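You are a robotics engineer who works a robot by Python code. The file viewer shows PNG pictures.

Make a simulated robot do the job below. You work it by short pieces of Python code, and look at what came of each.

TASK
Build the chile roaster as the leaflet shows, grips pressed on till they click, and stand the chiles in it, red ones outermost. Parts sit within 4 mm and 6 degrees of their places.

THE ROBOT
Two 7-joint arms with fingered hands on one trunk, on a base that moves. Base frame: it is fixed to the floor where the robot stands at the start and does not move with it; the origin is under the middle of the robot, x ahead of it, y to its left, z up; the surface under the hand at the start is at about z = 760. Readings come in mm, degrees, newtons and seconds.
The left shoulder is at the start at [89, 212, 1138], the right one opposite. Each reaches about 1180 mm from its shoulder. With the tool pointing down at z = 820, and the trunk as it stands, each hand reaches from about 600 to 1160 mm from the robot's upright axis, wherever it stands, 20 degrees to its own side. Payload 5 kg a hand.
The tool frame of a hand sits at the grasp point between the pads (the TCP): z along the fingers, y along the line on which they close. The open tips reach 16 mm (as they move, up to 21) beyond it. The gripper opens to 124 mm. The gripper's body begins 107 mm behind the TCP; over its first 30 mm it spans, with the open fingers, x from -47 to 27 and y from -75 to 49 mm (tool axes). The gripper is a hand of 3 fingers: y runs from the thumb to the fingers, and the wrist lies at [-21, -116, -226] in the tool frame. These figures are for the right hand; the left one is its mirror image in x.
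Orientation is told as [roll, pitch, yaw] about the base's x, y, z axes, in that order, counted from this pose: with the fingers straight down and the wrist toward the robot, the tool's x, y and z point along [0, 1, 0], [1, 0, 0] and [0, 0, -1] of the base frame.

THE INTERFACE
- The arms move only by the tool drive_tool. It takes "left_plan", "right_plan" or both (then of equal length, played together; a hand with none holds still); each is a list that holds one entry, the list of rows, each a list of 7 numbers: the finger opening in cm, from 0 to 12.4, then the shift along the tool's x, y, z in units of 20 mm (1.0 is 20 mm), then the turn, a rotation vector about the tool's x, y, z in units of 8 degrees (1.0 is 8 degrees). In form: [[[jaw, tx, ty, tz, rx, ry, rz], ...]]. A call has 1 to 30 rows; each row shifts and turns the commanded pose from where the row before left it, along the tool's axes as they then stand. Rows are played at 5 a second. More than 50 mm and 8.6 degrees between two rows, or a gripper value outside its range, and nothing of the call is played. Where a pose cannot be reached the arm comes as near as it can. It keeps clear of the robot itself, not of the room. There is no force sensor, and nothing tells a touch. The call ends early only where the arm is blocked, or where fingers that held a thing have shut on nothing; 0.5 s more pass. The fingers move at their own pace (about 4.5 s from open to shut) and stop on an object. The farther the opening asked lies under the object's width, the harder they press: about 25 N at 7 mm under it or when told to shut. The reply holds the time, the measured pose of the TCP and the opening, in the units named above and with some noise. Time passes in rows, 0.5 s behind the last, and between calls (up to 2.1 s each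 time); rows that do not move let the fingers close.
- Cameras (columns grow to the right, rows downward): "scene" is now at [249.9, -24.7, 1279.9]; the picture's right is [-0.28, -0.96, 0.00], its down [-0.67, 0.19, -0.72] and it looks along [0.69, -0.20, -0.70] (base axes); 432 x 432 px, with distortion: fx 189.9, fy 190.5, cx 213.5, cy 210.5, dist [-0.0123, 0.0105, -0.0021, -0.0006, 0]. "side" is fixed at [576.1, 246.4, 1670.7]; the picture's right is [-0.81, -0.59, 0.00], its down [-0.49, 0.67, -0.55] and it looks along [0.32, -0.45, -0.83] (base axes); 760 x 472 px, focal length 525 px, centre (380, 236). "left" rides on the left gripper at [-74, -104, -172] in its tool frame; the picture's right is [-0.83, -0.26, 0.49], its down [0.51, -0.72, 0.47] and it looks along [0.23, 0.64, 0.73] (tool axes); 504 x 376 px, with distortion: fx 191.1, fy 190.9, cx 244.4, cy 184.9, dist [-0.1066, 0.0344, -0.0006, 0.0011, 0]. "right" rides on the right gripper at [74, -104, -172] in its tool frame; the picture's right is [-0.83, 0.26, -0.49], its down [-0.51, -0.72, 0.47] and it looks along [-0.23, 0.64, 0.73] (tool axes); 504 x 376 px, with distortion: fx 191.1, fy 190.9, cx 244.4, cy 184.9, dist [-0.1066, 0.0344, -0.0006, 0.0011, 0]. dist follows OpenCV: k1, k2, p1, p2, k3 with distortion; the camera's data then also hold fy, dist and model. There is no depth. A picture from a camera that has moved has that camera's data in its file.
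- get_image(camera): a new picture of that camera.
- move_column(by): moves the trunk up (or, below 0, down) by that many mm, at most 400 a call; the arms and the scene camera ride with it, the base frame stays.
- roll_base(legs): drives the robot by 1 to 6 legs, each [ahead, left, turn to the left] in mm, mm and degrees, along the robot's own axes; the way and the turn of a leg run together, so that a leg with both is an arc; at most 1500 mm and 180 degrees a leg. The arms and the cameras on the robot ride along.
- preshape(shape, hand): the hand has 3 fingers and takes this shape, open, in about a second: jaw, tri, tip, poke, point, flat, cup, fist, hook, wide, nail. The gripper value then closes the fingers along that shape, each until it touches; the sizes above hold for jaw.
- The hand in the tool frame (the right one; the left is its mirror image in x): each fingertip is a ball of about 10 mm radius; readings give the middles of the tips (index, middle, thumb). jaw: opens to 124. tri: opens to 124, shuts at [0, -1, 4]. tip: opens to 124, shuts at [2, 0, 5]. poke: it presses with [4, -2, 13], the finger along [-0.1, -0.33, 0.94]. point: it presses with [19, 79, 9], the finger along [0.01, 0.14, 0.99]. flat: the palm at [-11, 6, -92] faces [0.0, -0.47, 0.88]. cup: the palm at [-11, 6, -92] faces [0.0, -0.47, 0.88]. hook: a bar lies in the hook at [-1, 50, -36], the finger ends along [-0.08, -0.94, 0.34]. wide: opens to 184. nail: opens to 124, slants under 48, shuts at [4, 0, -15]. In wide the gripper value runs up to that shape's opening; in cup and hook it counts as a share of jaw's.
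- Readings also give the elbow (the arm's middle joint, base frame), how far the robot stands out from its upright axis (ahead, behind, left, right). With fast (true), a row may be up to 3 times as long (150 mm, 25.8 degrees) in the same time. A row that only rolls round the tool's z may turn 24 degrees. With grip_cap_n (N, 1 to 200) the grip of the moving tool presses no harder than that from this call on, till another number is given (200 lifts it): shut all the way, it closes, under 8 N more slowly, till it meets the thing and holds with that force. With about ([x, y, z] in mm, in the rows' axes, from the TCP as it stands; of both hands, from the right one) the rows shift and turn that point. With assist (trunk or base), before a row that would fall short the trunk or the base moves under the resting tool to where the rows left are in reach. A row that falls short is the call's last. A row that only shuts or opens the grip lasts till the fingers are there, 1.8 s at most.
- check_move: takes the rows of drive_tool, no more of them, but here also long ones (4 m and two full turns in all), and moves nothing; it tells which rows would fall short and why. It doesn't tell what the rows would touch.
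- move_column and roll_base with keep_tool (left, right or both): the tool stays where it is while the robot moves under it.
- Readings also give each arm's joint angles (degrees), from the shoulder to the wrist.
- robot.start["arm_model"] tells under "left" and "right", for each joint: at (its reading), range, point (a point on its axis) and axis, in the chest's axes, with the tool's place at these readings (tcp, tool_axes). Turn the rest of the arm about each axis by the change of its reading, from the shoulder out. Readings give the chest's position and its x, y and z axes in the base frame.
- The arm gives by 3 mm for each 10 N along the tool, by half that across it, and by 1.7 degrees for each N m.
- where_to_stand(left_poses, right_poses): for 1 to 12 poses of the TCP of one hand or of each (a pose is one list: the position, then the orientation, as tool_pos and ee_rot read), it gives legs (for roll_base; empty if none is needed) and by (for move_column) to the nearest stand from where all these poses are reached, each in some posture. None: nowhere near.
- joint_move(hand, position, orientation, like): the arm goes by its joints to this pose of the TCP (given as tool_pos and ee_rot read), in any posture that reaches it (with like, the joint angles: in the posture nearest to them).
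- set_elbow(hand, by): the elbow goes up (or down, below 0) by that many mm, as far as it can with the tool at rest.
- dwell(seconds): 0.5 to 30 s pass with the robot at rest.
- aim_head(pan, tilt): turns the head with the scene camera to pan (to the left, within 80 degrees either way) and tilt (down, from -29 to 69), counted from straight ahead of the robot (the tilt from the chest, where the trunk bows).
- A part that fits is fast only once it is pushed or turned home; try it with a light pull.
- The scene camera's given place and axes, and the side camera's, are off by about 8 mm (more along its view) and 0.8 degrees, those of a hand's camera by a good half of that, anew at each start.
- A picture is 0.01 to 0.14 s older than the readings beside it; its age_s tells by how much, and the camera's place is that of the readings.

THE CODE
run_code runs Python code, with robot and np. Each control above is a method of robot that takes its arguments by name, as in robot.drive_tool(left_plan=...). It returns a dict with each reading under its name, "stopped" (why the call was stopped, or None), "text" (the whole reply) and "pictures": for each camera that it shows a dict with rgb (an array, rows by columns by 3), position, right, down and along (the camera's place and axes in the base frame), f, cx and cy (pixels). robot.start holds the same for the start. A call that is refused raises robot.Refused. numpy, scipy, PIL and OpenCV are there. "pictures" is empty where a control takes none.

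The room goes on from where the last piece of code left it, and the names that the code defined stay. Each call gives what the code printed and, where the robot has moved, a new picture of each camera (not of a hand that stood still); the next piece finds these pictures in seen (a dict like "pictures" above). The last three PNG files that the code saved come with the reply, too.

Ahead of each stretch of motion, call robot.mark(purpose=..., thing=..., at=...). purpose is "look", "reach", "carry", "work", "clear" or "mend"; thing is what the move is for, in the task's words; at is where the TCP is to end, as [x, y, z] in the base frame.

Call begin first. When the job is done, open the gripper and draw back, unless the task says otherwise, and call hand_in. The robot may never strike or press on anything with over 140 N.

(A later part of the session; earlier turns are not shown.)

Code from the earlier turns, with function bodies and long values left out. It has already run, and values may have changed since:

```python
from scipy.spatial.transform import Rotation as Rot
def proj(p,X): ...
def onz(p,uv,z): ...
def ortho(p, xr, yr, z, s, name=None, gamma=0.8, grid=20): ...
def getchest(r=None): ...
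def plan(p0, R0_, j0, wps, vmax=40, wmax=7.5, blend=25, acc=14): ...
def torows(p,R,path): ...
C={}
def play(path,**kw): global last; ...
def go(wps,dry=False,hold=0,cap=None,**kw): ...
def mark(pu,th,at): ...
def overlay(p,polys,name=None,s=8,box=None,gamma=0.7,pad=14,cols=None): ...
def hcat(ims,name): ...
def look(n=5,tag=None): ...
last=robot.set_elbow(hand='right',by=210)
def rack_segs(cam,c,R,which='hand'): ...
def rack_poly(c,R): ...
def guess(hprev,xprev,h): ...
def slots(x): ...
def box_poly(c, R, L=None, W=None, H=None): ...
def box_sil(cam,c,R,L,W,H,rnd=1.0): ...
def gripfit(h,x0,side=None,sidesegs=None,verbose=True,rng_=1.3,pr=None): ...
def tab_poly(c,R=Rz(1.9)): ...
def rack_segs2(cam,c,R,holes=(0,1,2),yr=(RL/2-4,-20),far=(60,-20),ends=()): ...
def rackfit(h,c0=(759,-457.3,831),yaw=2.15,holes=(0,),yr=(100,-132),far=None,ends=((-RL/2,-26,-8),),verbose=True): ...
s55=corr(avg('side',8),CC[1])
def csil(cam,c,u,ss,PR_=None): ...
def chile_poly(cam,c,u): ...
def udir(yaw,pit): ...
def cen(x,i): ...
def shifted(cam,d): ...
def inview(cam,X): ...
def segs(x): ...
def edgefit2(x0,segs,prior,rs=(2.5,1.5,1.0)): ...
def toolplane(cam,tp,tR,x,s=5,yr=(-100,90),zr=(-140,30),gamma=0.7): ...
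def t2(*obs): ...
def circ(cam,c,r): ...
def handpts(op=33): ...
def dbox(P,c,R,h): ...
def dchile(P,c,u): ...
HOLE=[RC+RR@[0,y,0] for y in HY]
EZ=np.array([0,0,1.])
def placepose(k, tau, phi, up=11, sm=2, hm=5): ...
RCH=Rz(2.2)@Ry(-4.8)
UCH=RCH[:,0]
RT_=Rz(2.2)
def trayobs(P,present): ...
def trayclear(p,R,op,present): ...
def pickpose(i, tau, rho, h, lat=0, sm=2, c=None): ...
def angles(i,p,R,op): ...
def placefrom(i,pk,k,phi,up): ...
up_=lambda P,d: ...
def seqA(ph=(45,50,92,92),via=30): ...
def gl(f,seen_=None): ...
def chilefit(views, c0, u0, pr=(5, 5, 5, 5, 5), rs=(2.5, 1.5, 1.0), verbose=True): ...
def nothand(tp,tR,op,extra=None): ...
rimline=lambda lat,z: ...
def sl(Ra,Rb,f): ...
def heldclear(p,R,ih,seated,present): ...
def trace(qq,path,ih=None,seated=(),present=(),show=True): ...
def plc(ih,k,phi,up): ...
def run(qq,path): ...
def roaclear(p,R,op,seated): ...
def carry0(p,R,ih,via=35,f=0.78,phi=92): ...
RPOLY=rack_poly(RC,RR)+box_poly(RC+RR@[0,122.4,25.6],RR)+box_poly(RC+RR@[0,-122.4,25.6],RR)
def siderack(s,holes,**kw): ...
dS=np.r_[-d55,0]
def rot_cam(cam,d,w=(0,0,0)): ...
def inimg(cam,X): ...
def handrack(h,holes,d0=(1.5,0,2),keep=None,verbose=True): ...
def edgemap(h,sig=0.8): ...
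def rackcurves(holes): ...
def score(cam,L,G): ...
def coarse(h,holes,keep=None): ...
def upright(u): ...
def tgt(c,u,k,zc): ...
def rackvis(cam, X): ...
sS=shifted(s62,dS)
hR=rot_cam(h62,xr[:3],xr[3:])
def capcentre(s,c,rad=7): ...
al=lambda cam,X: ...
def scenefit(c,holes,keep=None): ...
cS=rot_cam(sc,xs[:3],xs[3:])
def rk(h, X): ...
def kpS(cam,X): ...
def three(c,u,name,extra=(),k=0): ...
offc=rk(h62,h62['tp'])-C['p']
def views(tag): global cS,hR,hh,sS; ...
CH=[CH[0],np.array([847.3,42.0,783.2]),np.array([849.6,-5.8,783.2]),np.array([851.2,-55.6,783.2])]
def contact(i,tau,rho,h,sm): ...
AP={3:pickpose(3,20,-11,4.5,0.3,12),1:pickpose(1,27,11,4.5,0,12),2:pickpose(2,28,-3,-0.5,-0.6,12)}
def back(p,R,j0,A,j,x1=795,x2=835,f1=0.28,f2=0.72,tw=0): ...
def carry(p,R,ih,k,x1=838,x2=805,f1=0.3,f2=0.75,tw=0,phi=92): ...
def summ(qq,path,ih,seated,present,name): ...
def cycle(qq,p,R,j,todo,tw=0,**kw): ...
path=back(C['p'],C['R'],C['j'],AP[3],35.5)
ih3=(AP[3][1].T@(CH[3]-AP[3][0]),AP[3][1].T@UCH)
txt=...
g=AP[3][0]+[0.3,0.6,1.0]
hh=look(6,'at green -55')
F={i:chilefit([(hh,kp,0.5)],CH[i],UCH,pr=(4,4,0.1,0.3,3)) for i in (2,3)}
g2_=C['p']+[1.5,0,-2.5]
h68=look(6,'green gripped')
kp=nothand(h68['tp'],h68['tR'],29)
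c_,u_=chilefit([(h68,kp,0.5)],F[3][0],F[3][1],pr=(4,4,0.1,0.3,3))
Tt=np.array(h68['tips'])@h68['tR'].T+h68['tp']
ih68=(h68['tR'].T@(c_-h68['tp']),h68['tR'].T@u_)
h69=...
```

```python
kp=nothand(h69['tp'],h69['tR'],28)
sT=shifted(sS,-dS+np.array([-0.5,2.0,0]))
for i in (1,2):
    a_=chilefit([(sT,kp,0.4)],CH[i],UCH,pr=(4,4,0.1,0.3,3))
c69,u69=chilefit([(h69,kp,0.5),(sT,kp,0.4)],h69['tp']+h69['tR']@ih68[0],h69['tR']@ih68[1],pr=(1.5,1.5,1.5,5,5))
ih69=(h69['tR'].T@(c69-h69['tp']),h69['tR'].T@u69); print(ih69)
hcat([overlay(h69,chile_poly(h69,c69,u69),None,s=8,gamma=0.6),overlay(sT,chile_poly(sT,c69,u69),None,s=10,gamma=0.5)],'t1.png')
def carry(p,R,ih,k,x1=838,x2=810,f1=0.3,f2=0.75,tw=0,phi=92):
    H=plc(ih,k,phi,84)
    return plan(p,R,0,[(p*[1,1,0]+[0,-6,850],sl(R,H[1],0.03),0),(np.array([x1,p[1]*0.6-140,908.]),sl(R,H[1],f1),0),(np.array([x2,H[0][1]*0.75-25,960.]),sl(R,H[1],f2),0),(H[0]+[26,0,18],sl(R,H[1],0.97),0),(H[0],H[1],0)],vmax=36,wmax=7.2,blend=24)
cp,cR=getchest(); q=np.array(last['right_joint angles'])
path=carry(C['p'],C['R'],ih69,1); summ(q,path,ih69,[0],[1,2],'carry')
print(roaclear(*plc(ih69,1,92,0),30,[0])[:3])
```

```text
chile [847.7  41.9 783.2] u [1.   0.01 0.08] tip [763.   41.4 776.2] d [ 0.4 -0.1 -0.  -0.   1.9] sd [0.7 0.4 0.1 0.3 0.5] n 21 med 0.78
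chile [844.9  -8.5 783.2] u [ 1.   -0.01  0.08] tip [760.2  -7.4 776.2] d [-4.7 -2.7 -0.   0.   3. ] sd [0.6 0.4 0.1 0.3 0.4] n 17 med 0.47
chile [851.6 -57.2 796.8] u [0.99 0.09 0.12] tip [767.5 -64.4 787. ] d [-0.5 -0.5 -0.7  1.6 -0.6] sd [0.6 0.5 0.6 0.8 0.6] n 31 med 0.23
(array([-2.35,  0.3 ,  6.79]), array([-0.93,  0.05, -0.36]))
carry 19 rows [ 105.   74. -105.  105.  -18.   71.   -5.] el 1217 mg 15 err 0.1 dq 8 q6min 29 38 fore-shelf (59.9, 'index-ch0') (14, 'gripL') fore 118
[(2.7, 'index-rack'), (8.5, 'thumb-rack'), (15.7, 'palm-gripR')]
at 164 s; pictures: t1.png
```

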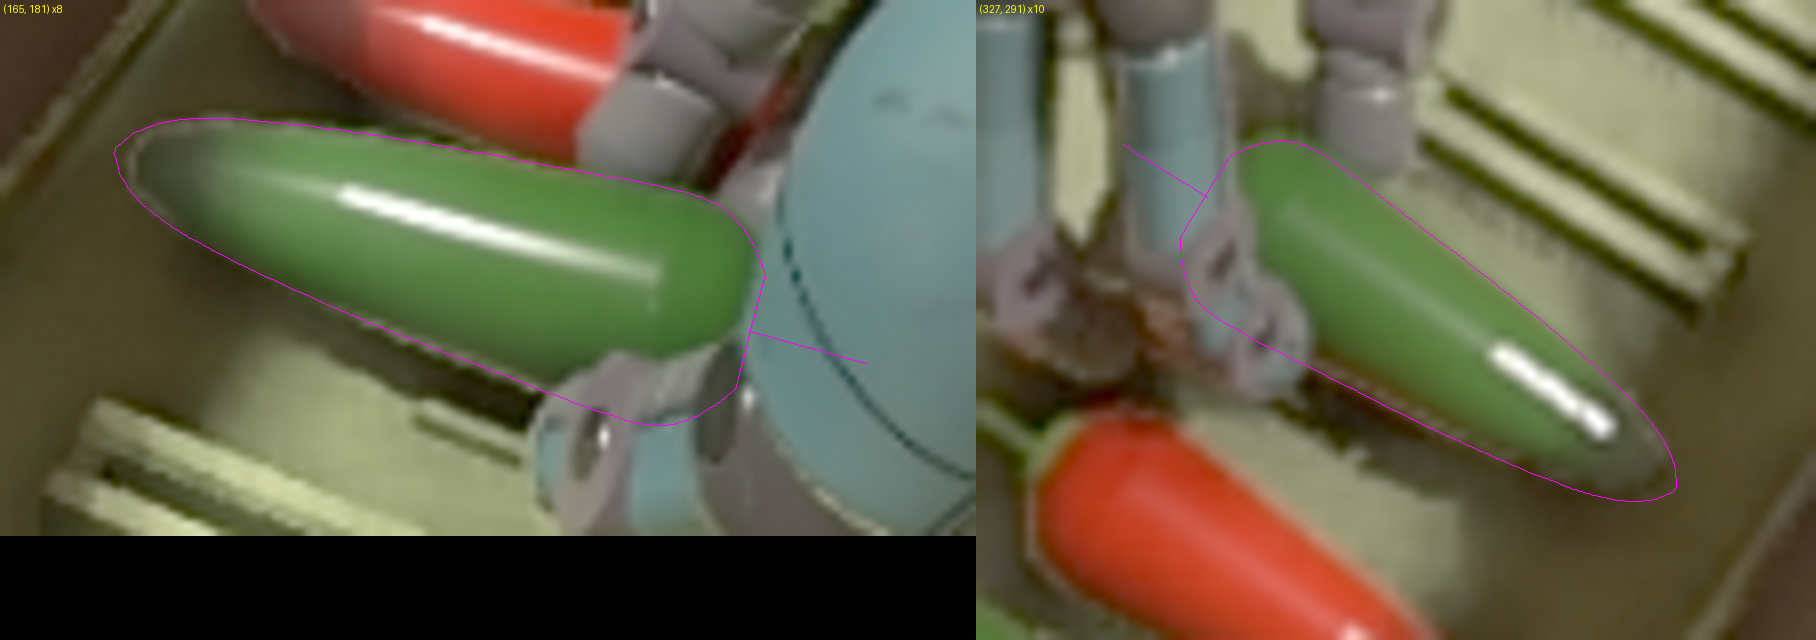

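```python
play(path)
Tt=views('green above hole 2'); h70=hh
def notseated(seated):
    def k_(cam,X):
        v=cam['position']-X; Q=X+np.linspace(0,min(1,200/np.linalg.norm(v)),60)[:,None]*v
        return all(dchile(Q,HOLE[i]+[0,0,19.5],EZ).min()>3 for i in seated)
    return k_
def measure(ih,k,holes):
    global hR
    ns=notseated(range(k)); x_=coarse(hh,holes,ns); hR=rot_cam(hh,x_[:3],x_[3:])
    kp=nothand(hh['tp'],hh['tR'],28,ns)
    c0=hR['position']+Rot.from_rotvec(np.radians(x_[3:])).as_matrix()@(hh['tp']+hh['tR']@ih[0]-hh['position'])
    c,u=chilefit([(hR,kp,0.5),(sS,kp,0.4),(cS,kp,0.35)],c0,hh['tR']@ih[1],rs=(2.0,1.3,1.0))
    a=proj(cS,c-30*u).astype(int); b=proj(sS,c-30*u).astype(int)
    hcat([overlay(cS,chile_poly(cS,c,u)+RPOLY[:7],None,s=14,box=(a[0]-20,a[1]-22,a[0]+20,a[1]+28),gamma=0.6),overlay(sS,chile_poly(sS,c,u)+RPOLY[:7],None,s=10,box=(b[0]-30,b[1]-30,b[0]+26,b[1]+40),gamma=0.6),overlay(hR,chile_poly(hR,c,u)+RPOLY[:7],None,s=5,box=(135,120,278,260),gamma=0.5)],'t1.png')
    print('hole',HOLE[k],'off',c[:2]-HOLE[k][:2],'tilt',np.degrees(u[:2])); return c,u
c70,u70=measure(ih69,1,(1,2,3))
```

```text
t 168.6 stopped None pos [ 759.3 -439.1  936.6] rot [-68.7, -2.8, -178.9] open 28.8 | meas-cmd [ 0.65 -1.21  0.36] [-0.24  0.06  0.16]
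   q [105.3, 74.4, -105.3, 105.3, -18.7, 70.9, -4.8] elbow [624.0, -947.1, 1215.9] chest [ 215.6 -399.1 1262.5] clear 82 cam-roaster tips [[9.1, 23.2, 5.1], [-16.4, 23.7, 4.0], [-0.2, -26.9, 3.1]]
view 70 green above hole 2 tool [ 760.17 -438.91  936.01] [ -68.71   -2.81 -178.92] minus cmd [ 1.52 -1.02 -0.23]
(np.float64(17.436931097716414), np.float64(-1.0), np.float64(2.0), np.float64(2.0)) [-1.76  1.65  2.07 -0.04  0.02 -0.13] 20.71977363562213
chile [ 759.2 -432.4  941.2] u [ 0.03 -0.01  1.  ] tip [ 757.1 -432.   856.3] d [ 0.8 -2.6  3.5 -1.4  0.4] sd [0.4 0.7 0.5 0.5 0.7] n 53 med 0.73
hole [ 758.22 -430.72  831.  ] off [ 0.95 -1.72] tilt [ 1.41 -0.29]
at 169 s; pictures: scene, right, side, t1.png
```

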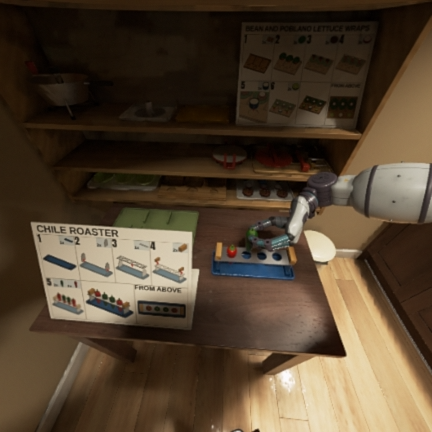

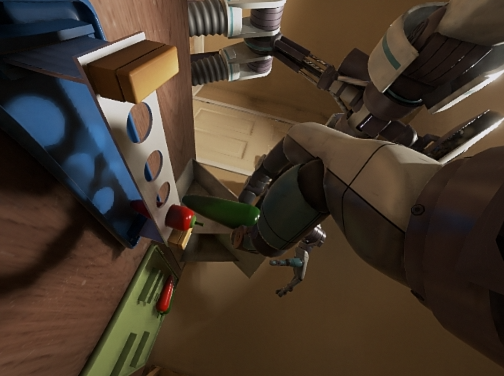

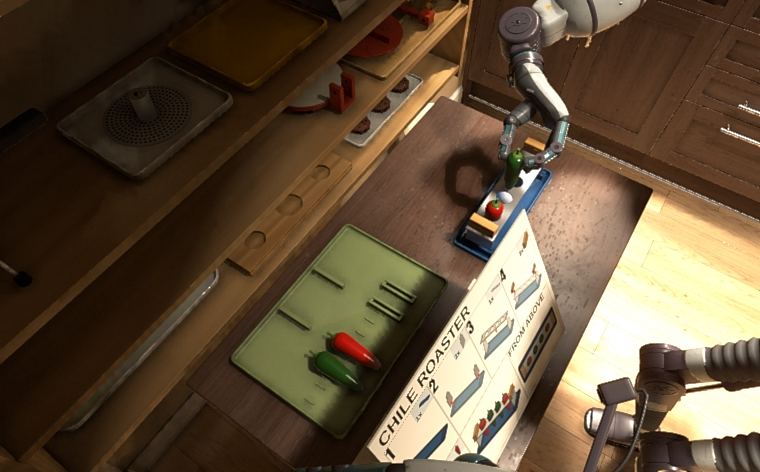

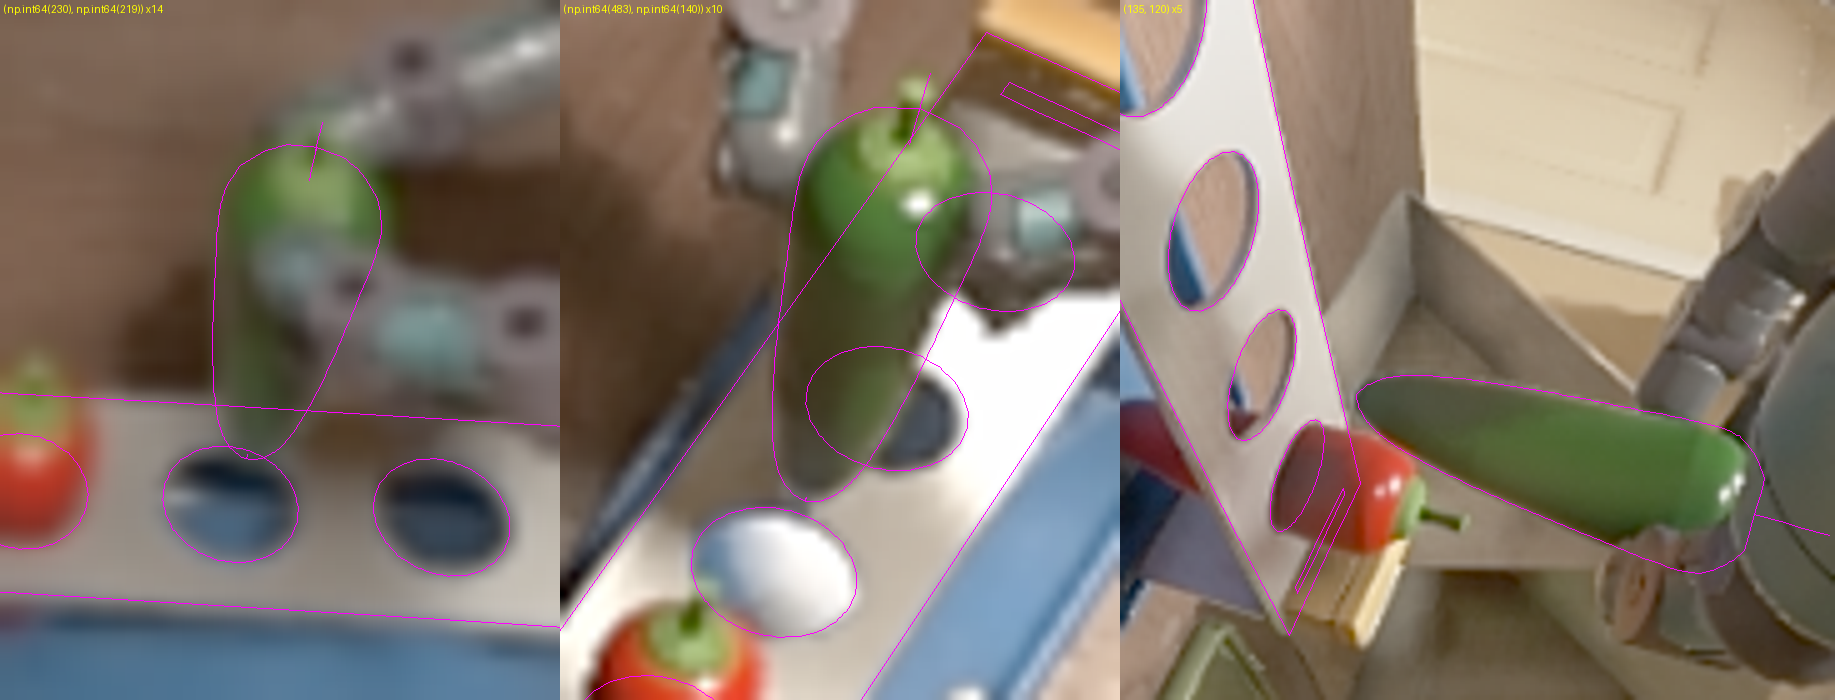

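```python
u70=u70+[0,-0.004,0]; u70/=np.linalg.norm(u70)
p1,R1=tgt(c70,u70,1,925); p2,R2=tgt(c70,u70,1,857)
print(p2,roaclear(p2+offc,R2,30,[0])[:3])
go([(p1,R1,0),(p2,R2,0)],vmax=18,blend=8)
xr=np.array([-2.0,1.5,2.3,0,-0.15,-0.27])
Tt=views('green in hole 2'); print(Tt)
three(HOLE[1]*[1,1,0]+[0,0,856],EZ,'t1.png',k=1)
overlay(hR,chile_poly(hR,HOLE[1]*[1,1,0]+[0,0,856],EZ)+chile_poly(hR,HOLE[0]*[1,1,0]+[0,0,850],EZ)+RPOLY,'t2.png',s=8,box=(150,130,290,270),gamma=0.5)
```

```text
[ 757.82 -436.22  852.04] [(2.6, 'index-rack'), (9.6, 'thumb-rack'), (18.9, 'palm-gripR')]
t 170.2 stopped None pos [ 760.4 -438.1  851.4] rot [-68.3, -1.5, -178.9] open 27.4 | meas-cmd [ 2.58 -1.88 -0.64] [-0.09  0.17  0.17]
   q [98.9, 70.1, -107.4, 99.8, -19.2, 68.5, -13.4] elbow [644.3, -927.4, 1188.4] chest [ 215.3 -398.9 1264.6] clear 47 wrist-roaster tips [[9.1, 23.2, 5.1], [-15.4, 23.4, 5.0], [0.1, -25.7, 4.2]]
view 71 green in hole 2 tool [ 760.47 -437.46  850.96] [ -68.3    -1.49 -178.85] minus cmd [ 2.64 -1.25 -1.09]
[[ 735.91 -434.39  843.15]
 [ 736.1  -425.42  865.95]
 [ 784.95 -431.14  850.7 ]]
at 170 s; pictures: scene, right, side, t1.png, t2.png
```

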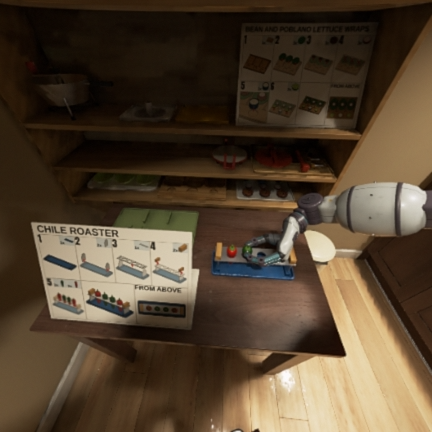

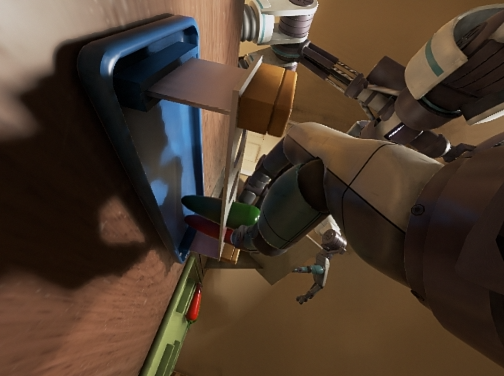

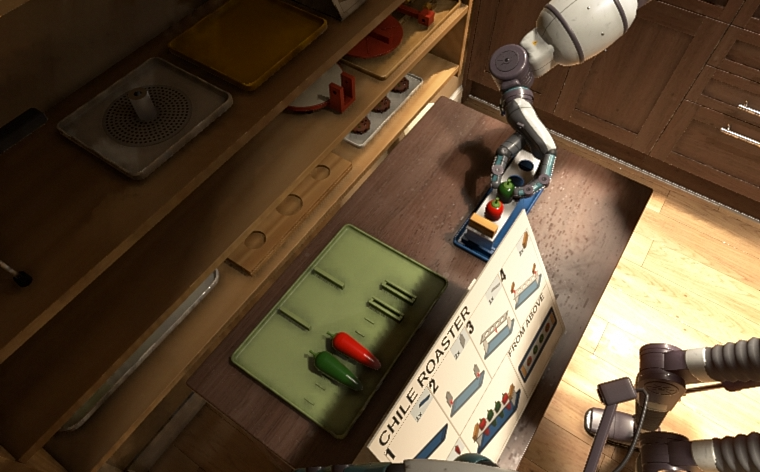

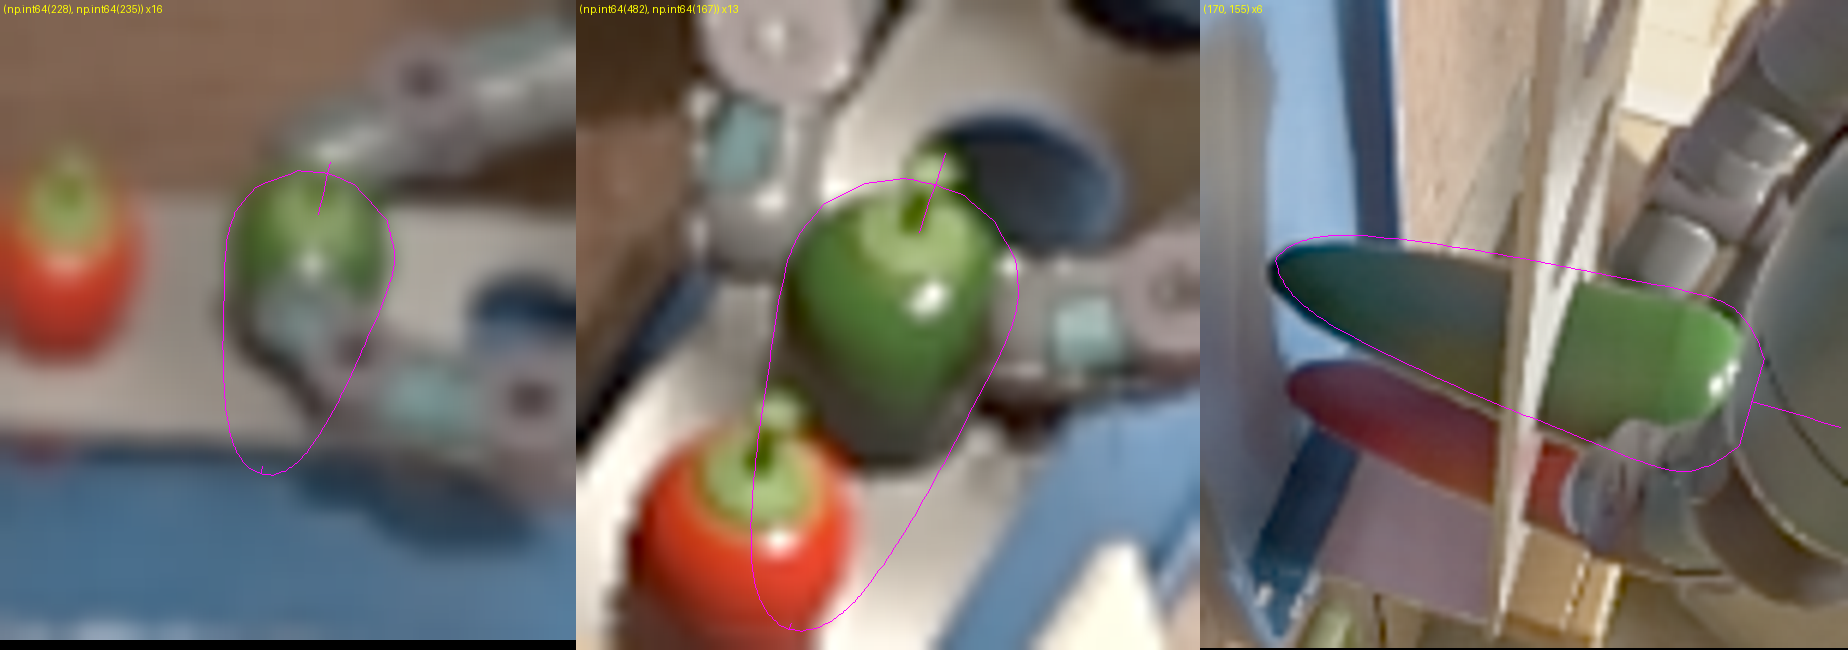

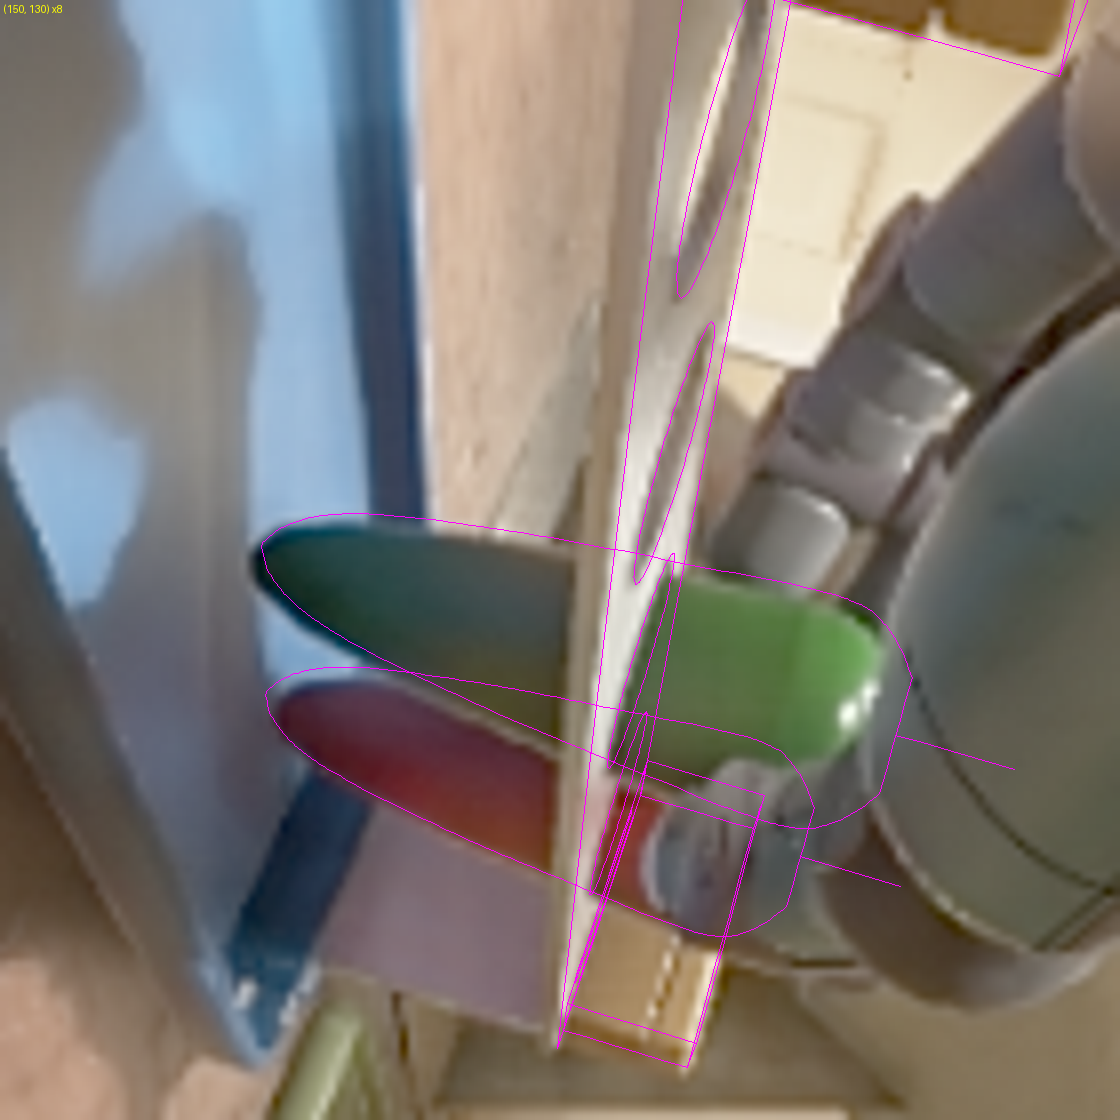

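```python
u3=np.array([-0.7,0,100]); u3/=np.linalg.norm(u3); c3=HOLE[1]*[1,1,0]+[0.6,0,853.3]
p2,R2=tgt(c3,u3,1,849.9)
go([(p2,R2,0)],vmax=4)
mark('clear','green chile',p2+[0,-4,58])
play([(p2,R2,34),(p2,R2,42)])
Tt=views('green stood'); print(Tt)
three(HOLE[1]*[1,1,0]+[0,0,850.3],EZ,'t1.png',k=1)
```

```text
t 170.9 stopped None pos [ 758.5 -438.3  849. ] rot [-68.3, -1.4, -179.0] open 27.4 | meas-cmd [ 1.29 -2.08  0.35] [-0.09 -0.33  0.07]
   q [98.6, 69.9, -107.4, 99.6, -19.3, 68.4, -13.6] elbow [645.4, -924.9, 1187.8] chest [ 215.3 -398.9 1264.6] clear 44 wrist-roaster tips [[9.1, 23.2, 5.1], [-15.4, 23.4, 5.0], [0.1, -25.7, 4.2]]
t 172.5 stopped None pos [ 758.6 -438.3  849.1] rot [-68.3, -1.4, -179.0] open 40.5 | meas-cmd [ 1.39 -2.08  0.45] [-0.09 -0.33  0.07]
   q [98.6, 69.9, -107.4, 99.6, -19.3, 68.4, -13.6] elbow [647.0, -924.5, 1187.1] chest [ 215.3 -398.9 1264.6] clear 44 wrist-roaster tips [[8.2, 31.1, 4.5], [-15.2, 31.4, 5.2], [-0.8, -32.8, 3.7]]
view 72 green stood tool [ 759.27 -437.49  847.98] [ -68.28   -1.43 -178.98] minus cmd [ 2.06 -1.28 -0.67]
[[ 726.85 -434.7   841.39]
 [ 726.91 -425.39  862.87]
 [ 790.89 -431.27  848.61]]
at 173 s; pictures: scene, right, side, t1.png
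```

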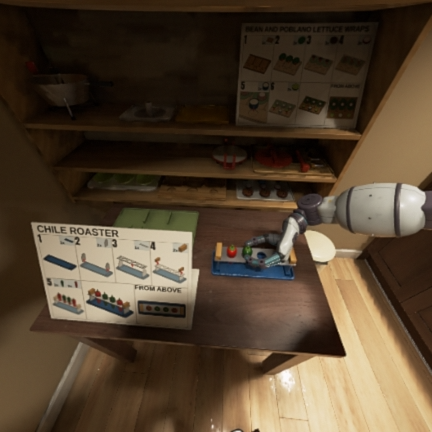

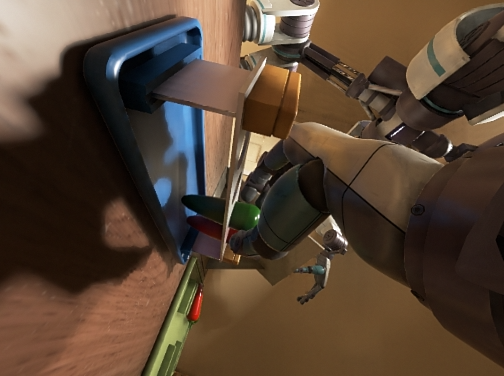

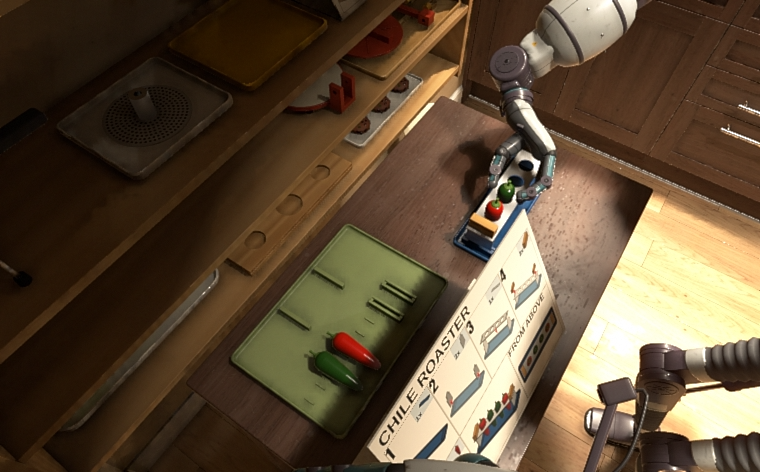

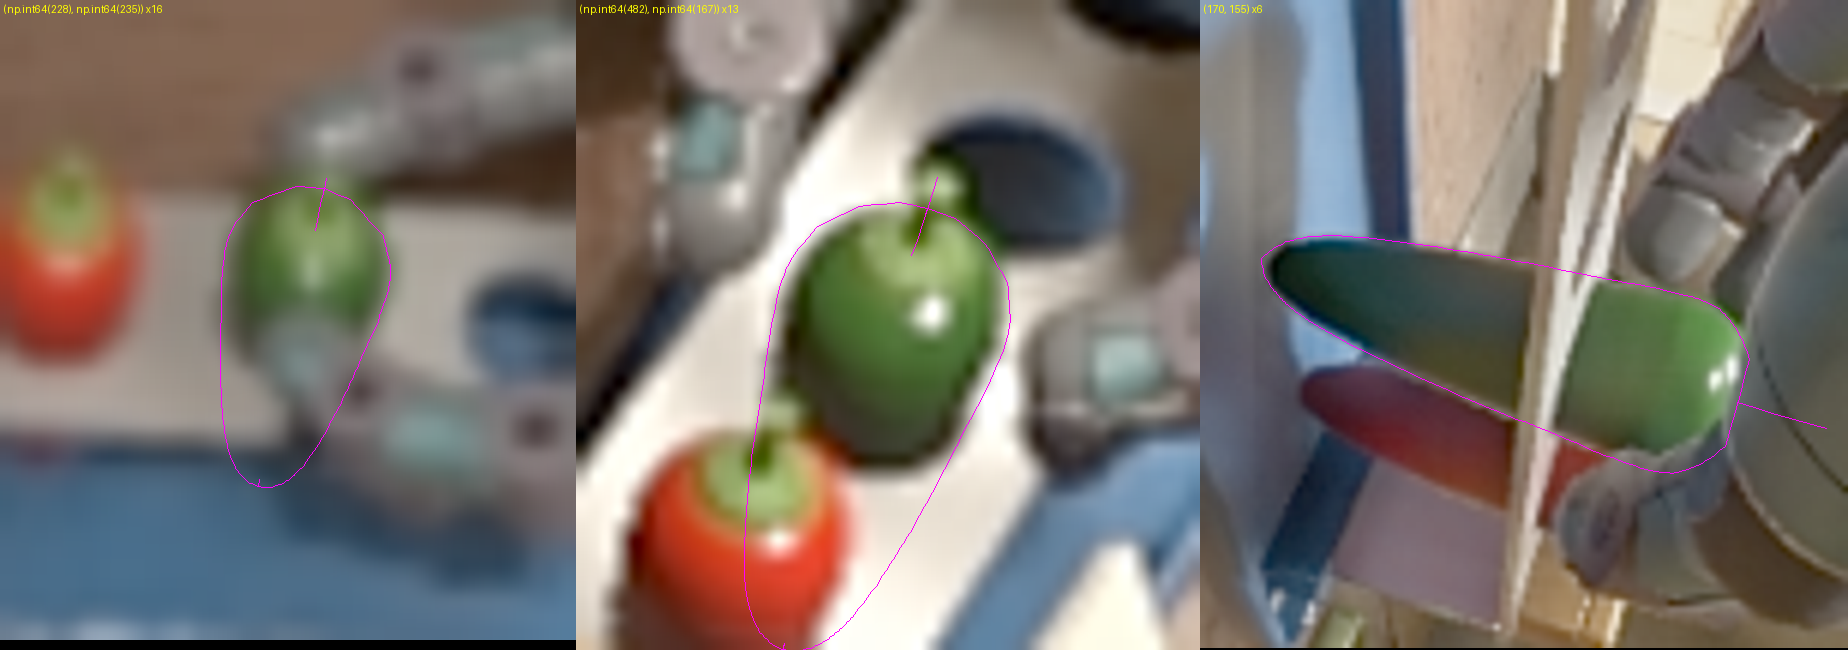

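```python
sT=shifted(sS,-dS+np.array([-0.5,2.0,0])); sT0=shifted(s55,np.array([-0.5,2.0,0]))
G0={}
for i,c0 in ((1,[847.4,44.5,783.2]),(2,[849.6,-5.8,783.2])):
    a_=chilefit([(sT0,al,0.4)],np.array(c0),UCH,pr=(4,4,0.1,0.3,3)); b_=chilefit([(sT,al,0.4)],CH[i]+[-2*(i==2),0,0],UCH,pr=(4,4,0.1,0.3,3)); G0[i]=b_; print(i,(b_[0]-a_[0]+c0).round(1),np.degrees(b_[1][1]).round(1))
im=overlay(sT,chile_poly(sT,*G0[1])+chile_poly(sT,*G0[2]),None,s=9,gamma=0.6)
hcat([im,ortho(sT,(745,890),(-45,80),783,6,None,0.7,10)],'t1.png')
```

```text
chile [848.1  45.2 783.2] u [0.99 0.06 0.08] tip [763.6  40.5 776. ] d [ 0.7  0.7 -0.  -0.  -1. ] sd [0.6 0.3 0.1 0.3 0.4] n 24 med 0.42
chile [847.8  41.7 783.2] u [1.   0.   0.08] tip [763.1  41.4 776.2] d [ 0.5 -0.3 -0.  -0.   2. ] sd [0.6 0.3 0.1 0.3 0.4] n 23 med 0.75
1 [847.1  41.1 783.2] 0.2
chile [850.8 -10.4 783.2] u [ 1.   -0.02  0.08] tip [766.1  -8.9 776.3] d [ 1.2 -4.6 -0.   0.   3.2] sd [0.8 0.4 0.1 0.3 0.5] n 18 med 0.65
chile [844.9  -8.4 783.2] u [ 1.   -0.01  0.08] tip [760.2  -7.5 776.2] d [-2.7 -2.6 -0.   0.   2.8] sd [0.6 0.4 0.1 0.3 0.4] n 16 med 0.43
2 [843.7  -3.8 783.2] -0.6
at 173 s; pictures: t1.png
```

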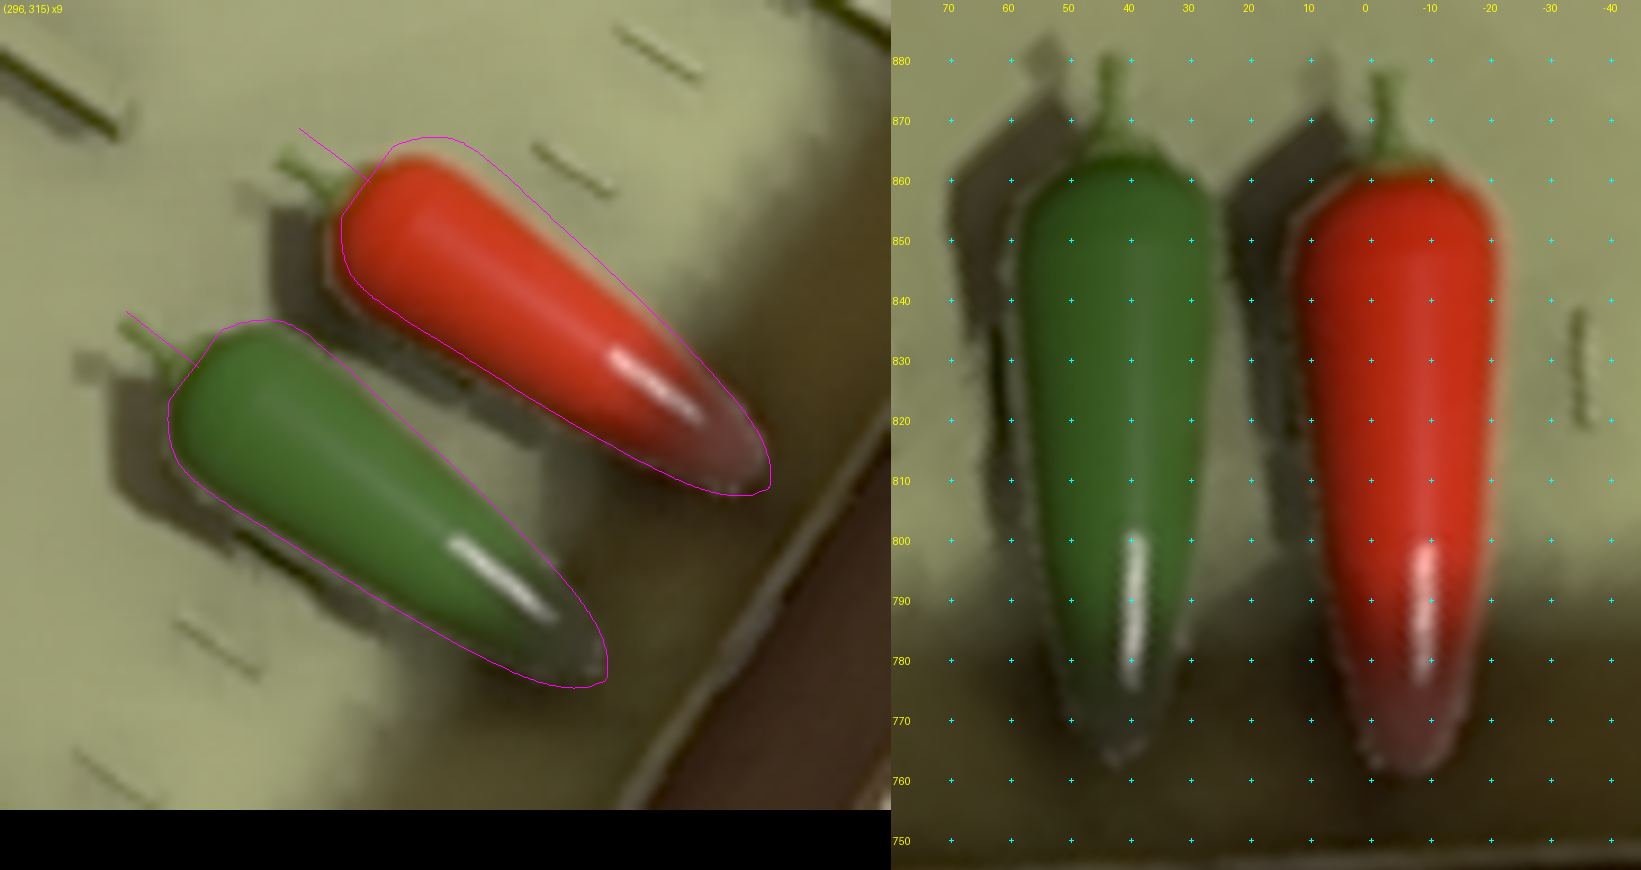

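```python
CH[1]=np.array([847.3,42.7,783.2]); CH[2]=np.array([845.5,-3.8,783.2])
cG=np.array([847.6,45.8,783.2])
AP[1]=pickpose(1,26,5.5,3.3,0,13,c=cG)
print(trayclear(*AP[1],36,[1,2])[:6])
cp,cR=getchest(); q=np.array(last['right_joint angles'])
path=back(C['p'],C['R'],C['j'],AP[1],36)
q1=summ(q,path,None,[0,1],[1,2],'back')
print([roaclear(p+offc,R,40,[0,1])[0] for p,R,j in path[:7]])
ih1=(AP[1][1].T@(cG-AP[1][0]),AP[1][1].T@UCH)
txt=robot.check_move(right_plan=[torows(C['p'],C['R'],path+[(*AP[1],35)]+carry(AP[1][0]+[0,0,16],AP[1][1],ih1,2)[3::4])])['text']; print(txt)
if txt.startswith('every') and min(roaclear(p+offc,R,40,[0,1])[0][0] for p,R,j in path[2:])>12:
    mark('reach','green chile',AP[1][0])
    play(path)
    Tt=views('above green 45'); h73=hh
    kp=nothand(hh['tp'],hh['tR'],35)
    F={i:chilefit([(hh,kp,0.5)],CH[i],UCH,pr=(4,4,0.1,0.3,3)) for i in (1,2)}
    Tt=np.array(hh['tips'])@hh['tR'].T+hh['tp']; print(Tt)
    overlay(hh,chile_poly(hh,*F[1])+chile_poly(hh,*F[2]),'t1.png',s=6,gamma=0.6)
    overlay(cS,sum([chile_poly(cS,HOLE[k]*[1,1,0]+[0,0,850.3],EZ) for k in (0,1)],[])+RPOLY[:1]+RPOLY[7:],'t2.png',s=14,box=(205,232,305,284),gamma=0.6)
```

```text
[(-4.1, 'thumb-ch2'), (-1.6, 'thumb-ch1'), (0.7, 'middle-floor'), (5.6, 'index-ch1'), (5.8, 'index-rib0-1'), (6.9, 'middle-ch1')]
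back 21 rows [ 118.   -2. -137.   48.   -8.   47.  129.] el 1245 mg 10 err 0.2 dq 10 q6min 32 20 fore-shelf (24.6, 'index-ch1')  fore 61
[(2.7, 'thumb-ch1'), (10.0, 'index-ch1'), (20.3, 'index-ch1'), (25.0, 'index-ch1'), (26.8, 'index-ch0'), (32.8, 'index-ch0'), (47.3, 'index-ch0')]
every row is in reach
right fingertips at the last pose, as now bent (base frame): [[737.0, -491.0, 933.0], [737.0, -480.0, 953.0], [800.0, -486.0, 941.0]]
t 177.1 stopped None pos [847.7  45.  817.3] rot [21.2, 5.4, 92.2] open 35.9 | meas-cmd [-0.11 -1.47 -0.81] [0.08 0.02 0.46]
   q [113.3, 1.5, -123.8, 48.4, -26.3, 49.2, 136.3] elbow [746.3, -394.6, 1215.4] chest [ 215.4 -399.  1264.3] clear 20 fore-shelf tips [[8.1, 27.6, 5.4], [-15.2, 27.9, 5.7], [-0.2, -29.7, 4.5]]
view 73 above green 45 tool [847.98  45.   816.98] [21.24  5.39 92.12] minus cmd [ 0.17 -1.47 -1.13]
chile [850.8  42.6 783.2] u [1.   0.04 0.08] tip [766.2  39.  776.1] d [ 3.5 -0.1  0.   0.  -0.2] sd [0.9 0.5 0.1 0.3 0.6] n 20 med 0.18
chile [847.1  -4.4 783.2] u [0.99 0.06 0.09] tip [762.6  -9.5 776. ] d [ 1.6 -0.6 -0.   0.  -1.2] sd [0.5 0.3 0.1 0.3 0.3] n 24 med 0.2
[[837.47  71.91 812.3 ]
 [859.08  72.19 803.59]
 [847.65  15.   815.52]]
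at 177 s; pictures: scene, right, side, t1.png, t2.png
```

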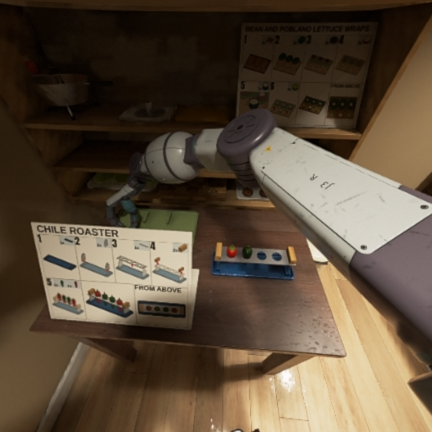

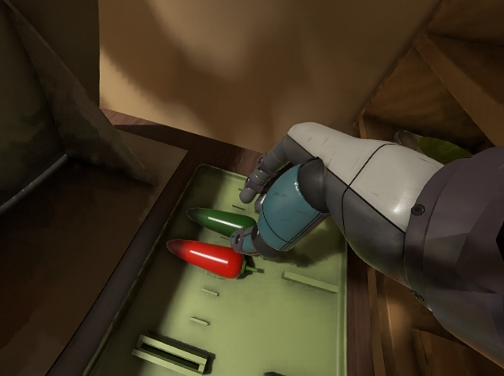

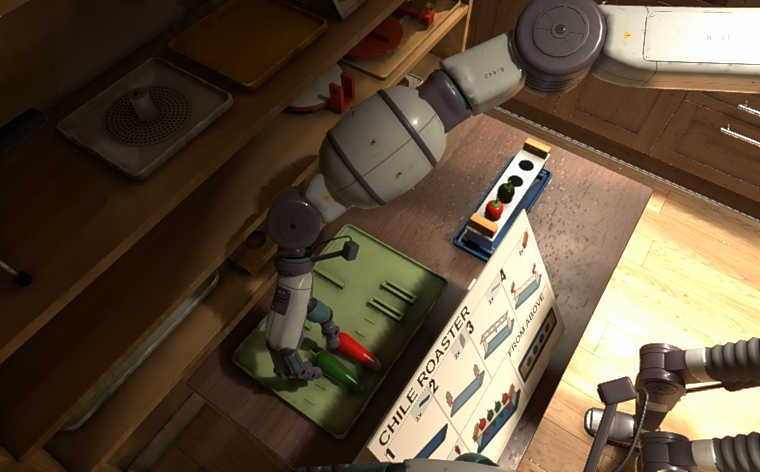

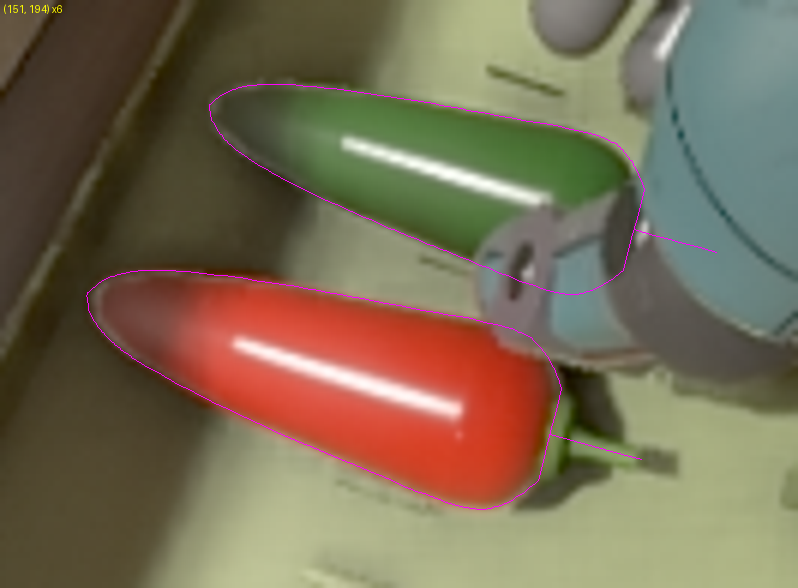

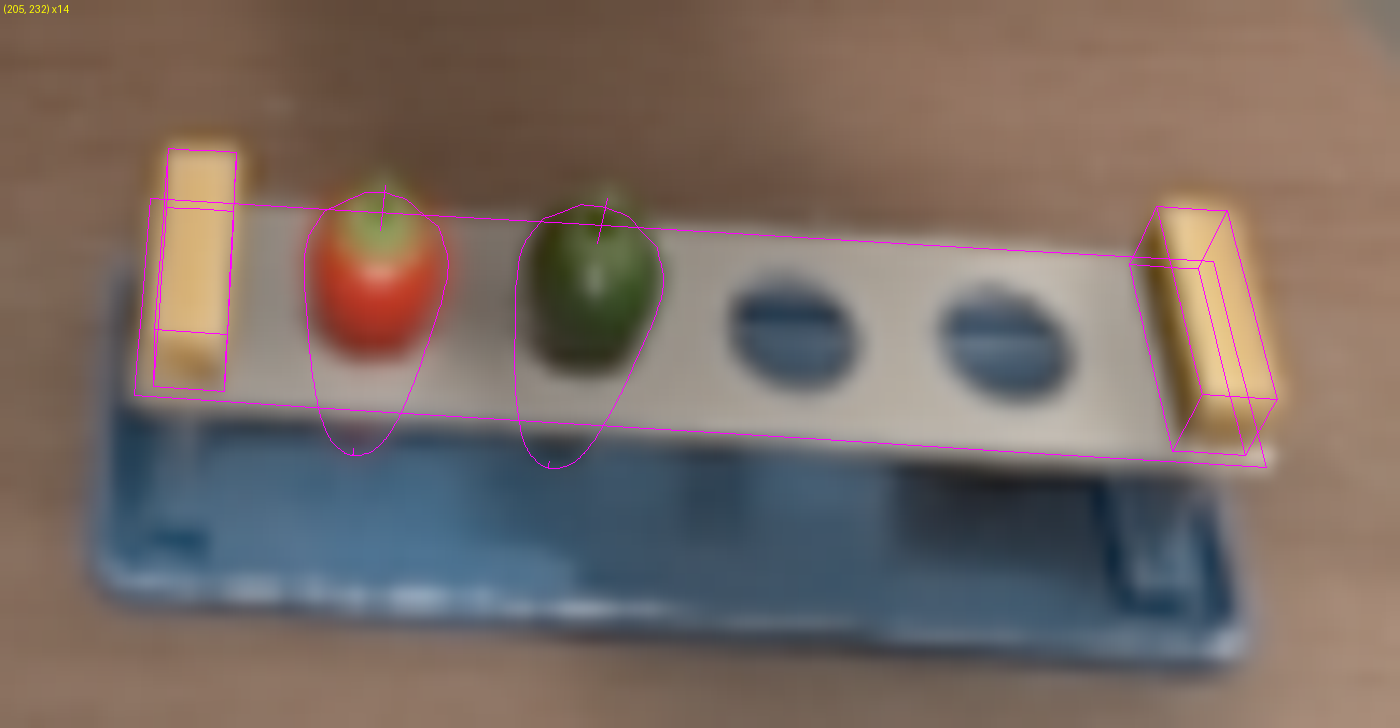

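```python
g=AP[1][0]+[1.2,3.0,1.3]
go([(g+[-13,-0.3,8],AP[1][1],36),(g,AP[1][1],36)],vmax=11,blend=5)
hh=look(6,'at green 45'); kp=nothand(hh['tp'],hh['tR'],35)
F={1:chilefit([(hh,kp,0.5)],np.array([849.5,44.5,783.2]),UCH,pr=(4,4,0.1,0.3,3)),2:chilefit([(hh,kp,0.5)],np.array([848,-8,783.2]),UCH,pr=(4,4,0.1,0.3,3))}
Tt=np.array(hh['tips'])@hh['tR'].T+hh['tp']; print((Tt-F[1][0])@RCH)
overlay(hh,chile_poly(hh,*F[1])+chile_poly(hh,*F[2]),'t1.png',s=7,gamma=0.6)
```

```text
t 178.4 stopped None pos [849.8  48.7 791.4] rot [21.2, 5.9, 92.1] open 35.6 | meas-cmd [ 0.79 -0.77 -0.01] [-0.42  0.01  0.36]
   q [110.5, -0.3, -123.8, 44.1, -26.5, 50.1, 134.9] elbow [739.2, -378.5, 1193.1] chest [ 215.5 -398.6 1264.2] clear 19 fore-shelf tips [[8.1, 27.6, 5.4], [-15.2, 27.9, 5.7], [-0.2, -29.7, 4.5]]
view 74 at green 45 tool [849.14  48.46 790.02] [21.17  5.88 92.11] minus cmd [ 0.13 -1.01 -1.39]
chile [849.4  47.  783.2] u [0.99 0.12 0.09] tip [765.4  36.8 775.8] d [-0.1  2.5  0.   0.  -4.7] sd [0.6 0.4 0.1 0.3 0.5] n 20 med 0.2
chile [848.9  -8.8 783.2] u [ 0.99 -0.12  0.08] tip [764.8   1.7 776.7] d [ 0.9 -0.8 -0.   0.   9.4] sd [0.5 0.2 0.1 0.3 0.3] n 22 med 0.13
[[ -9.51  28.72   2.69]
 [ 11.31  28.1   -7.76]
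 [ -1.25 -28.51   5.74]]
at 178 s; pictures: scene, right, side, t1.png
```

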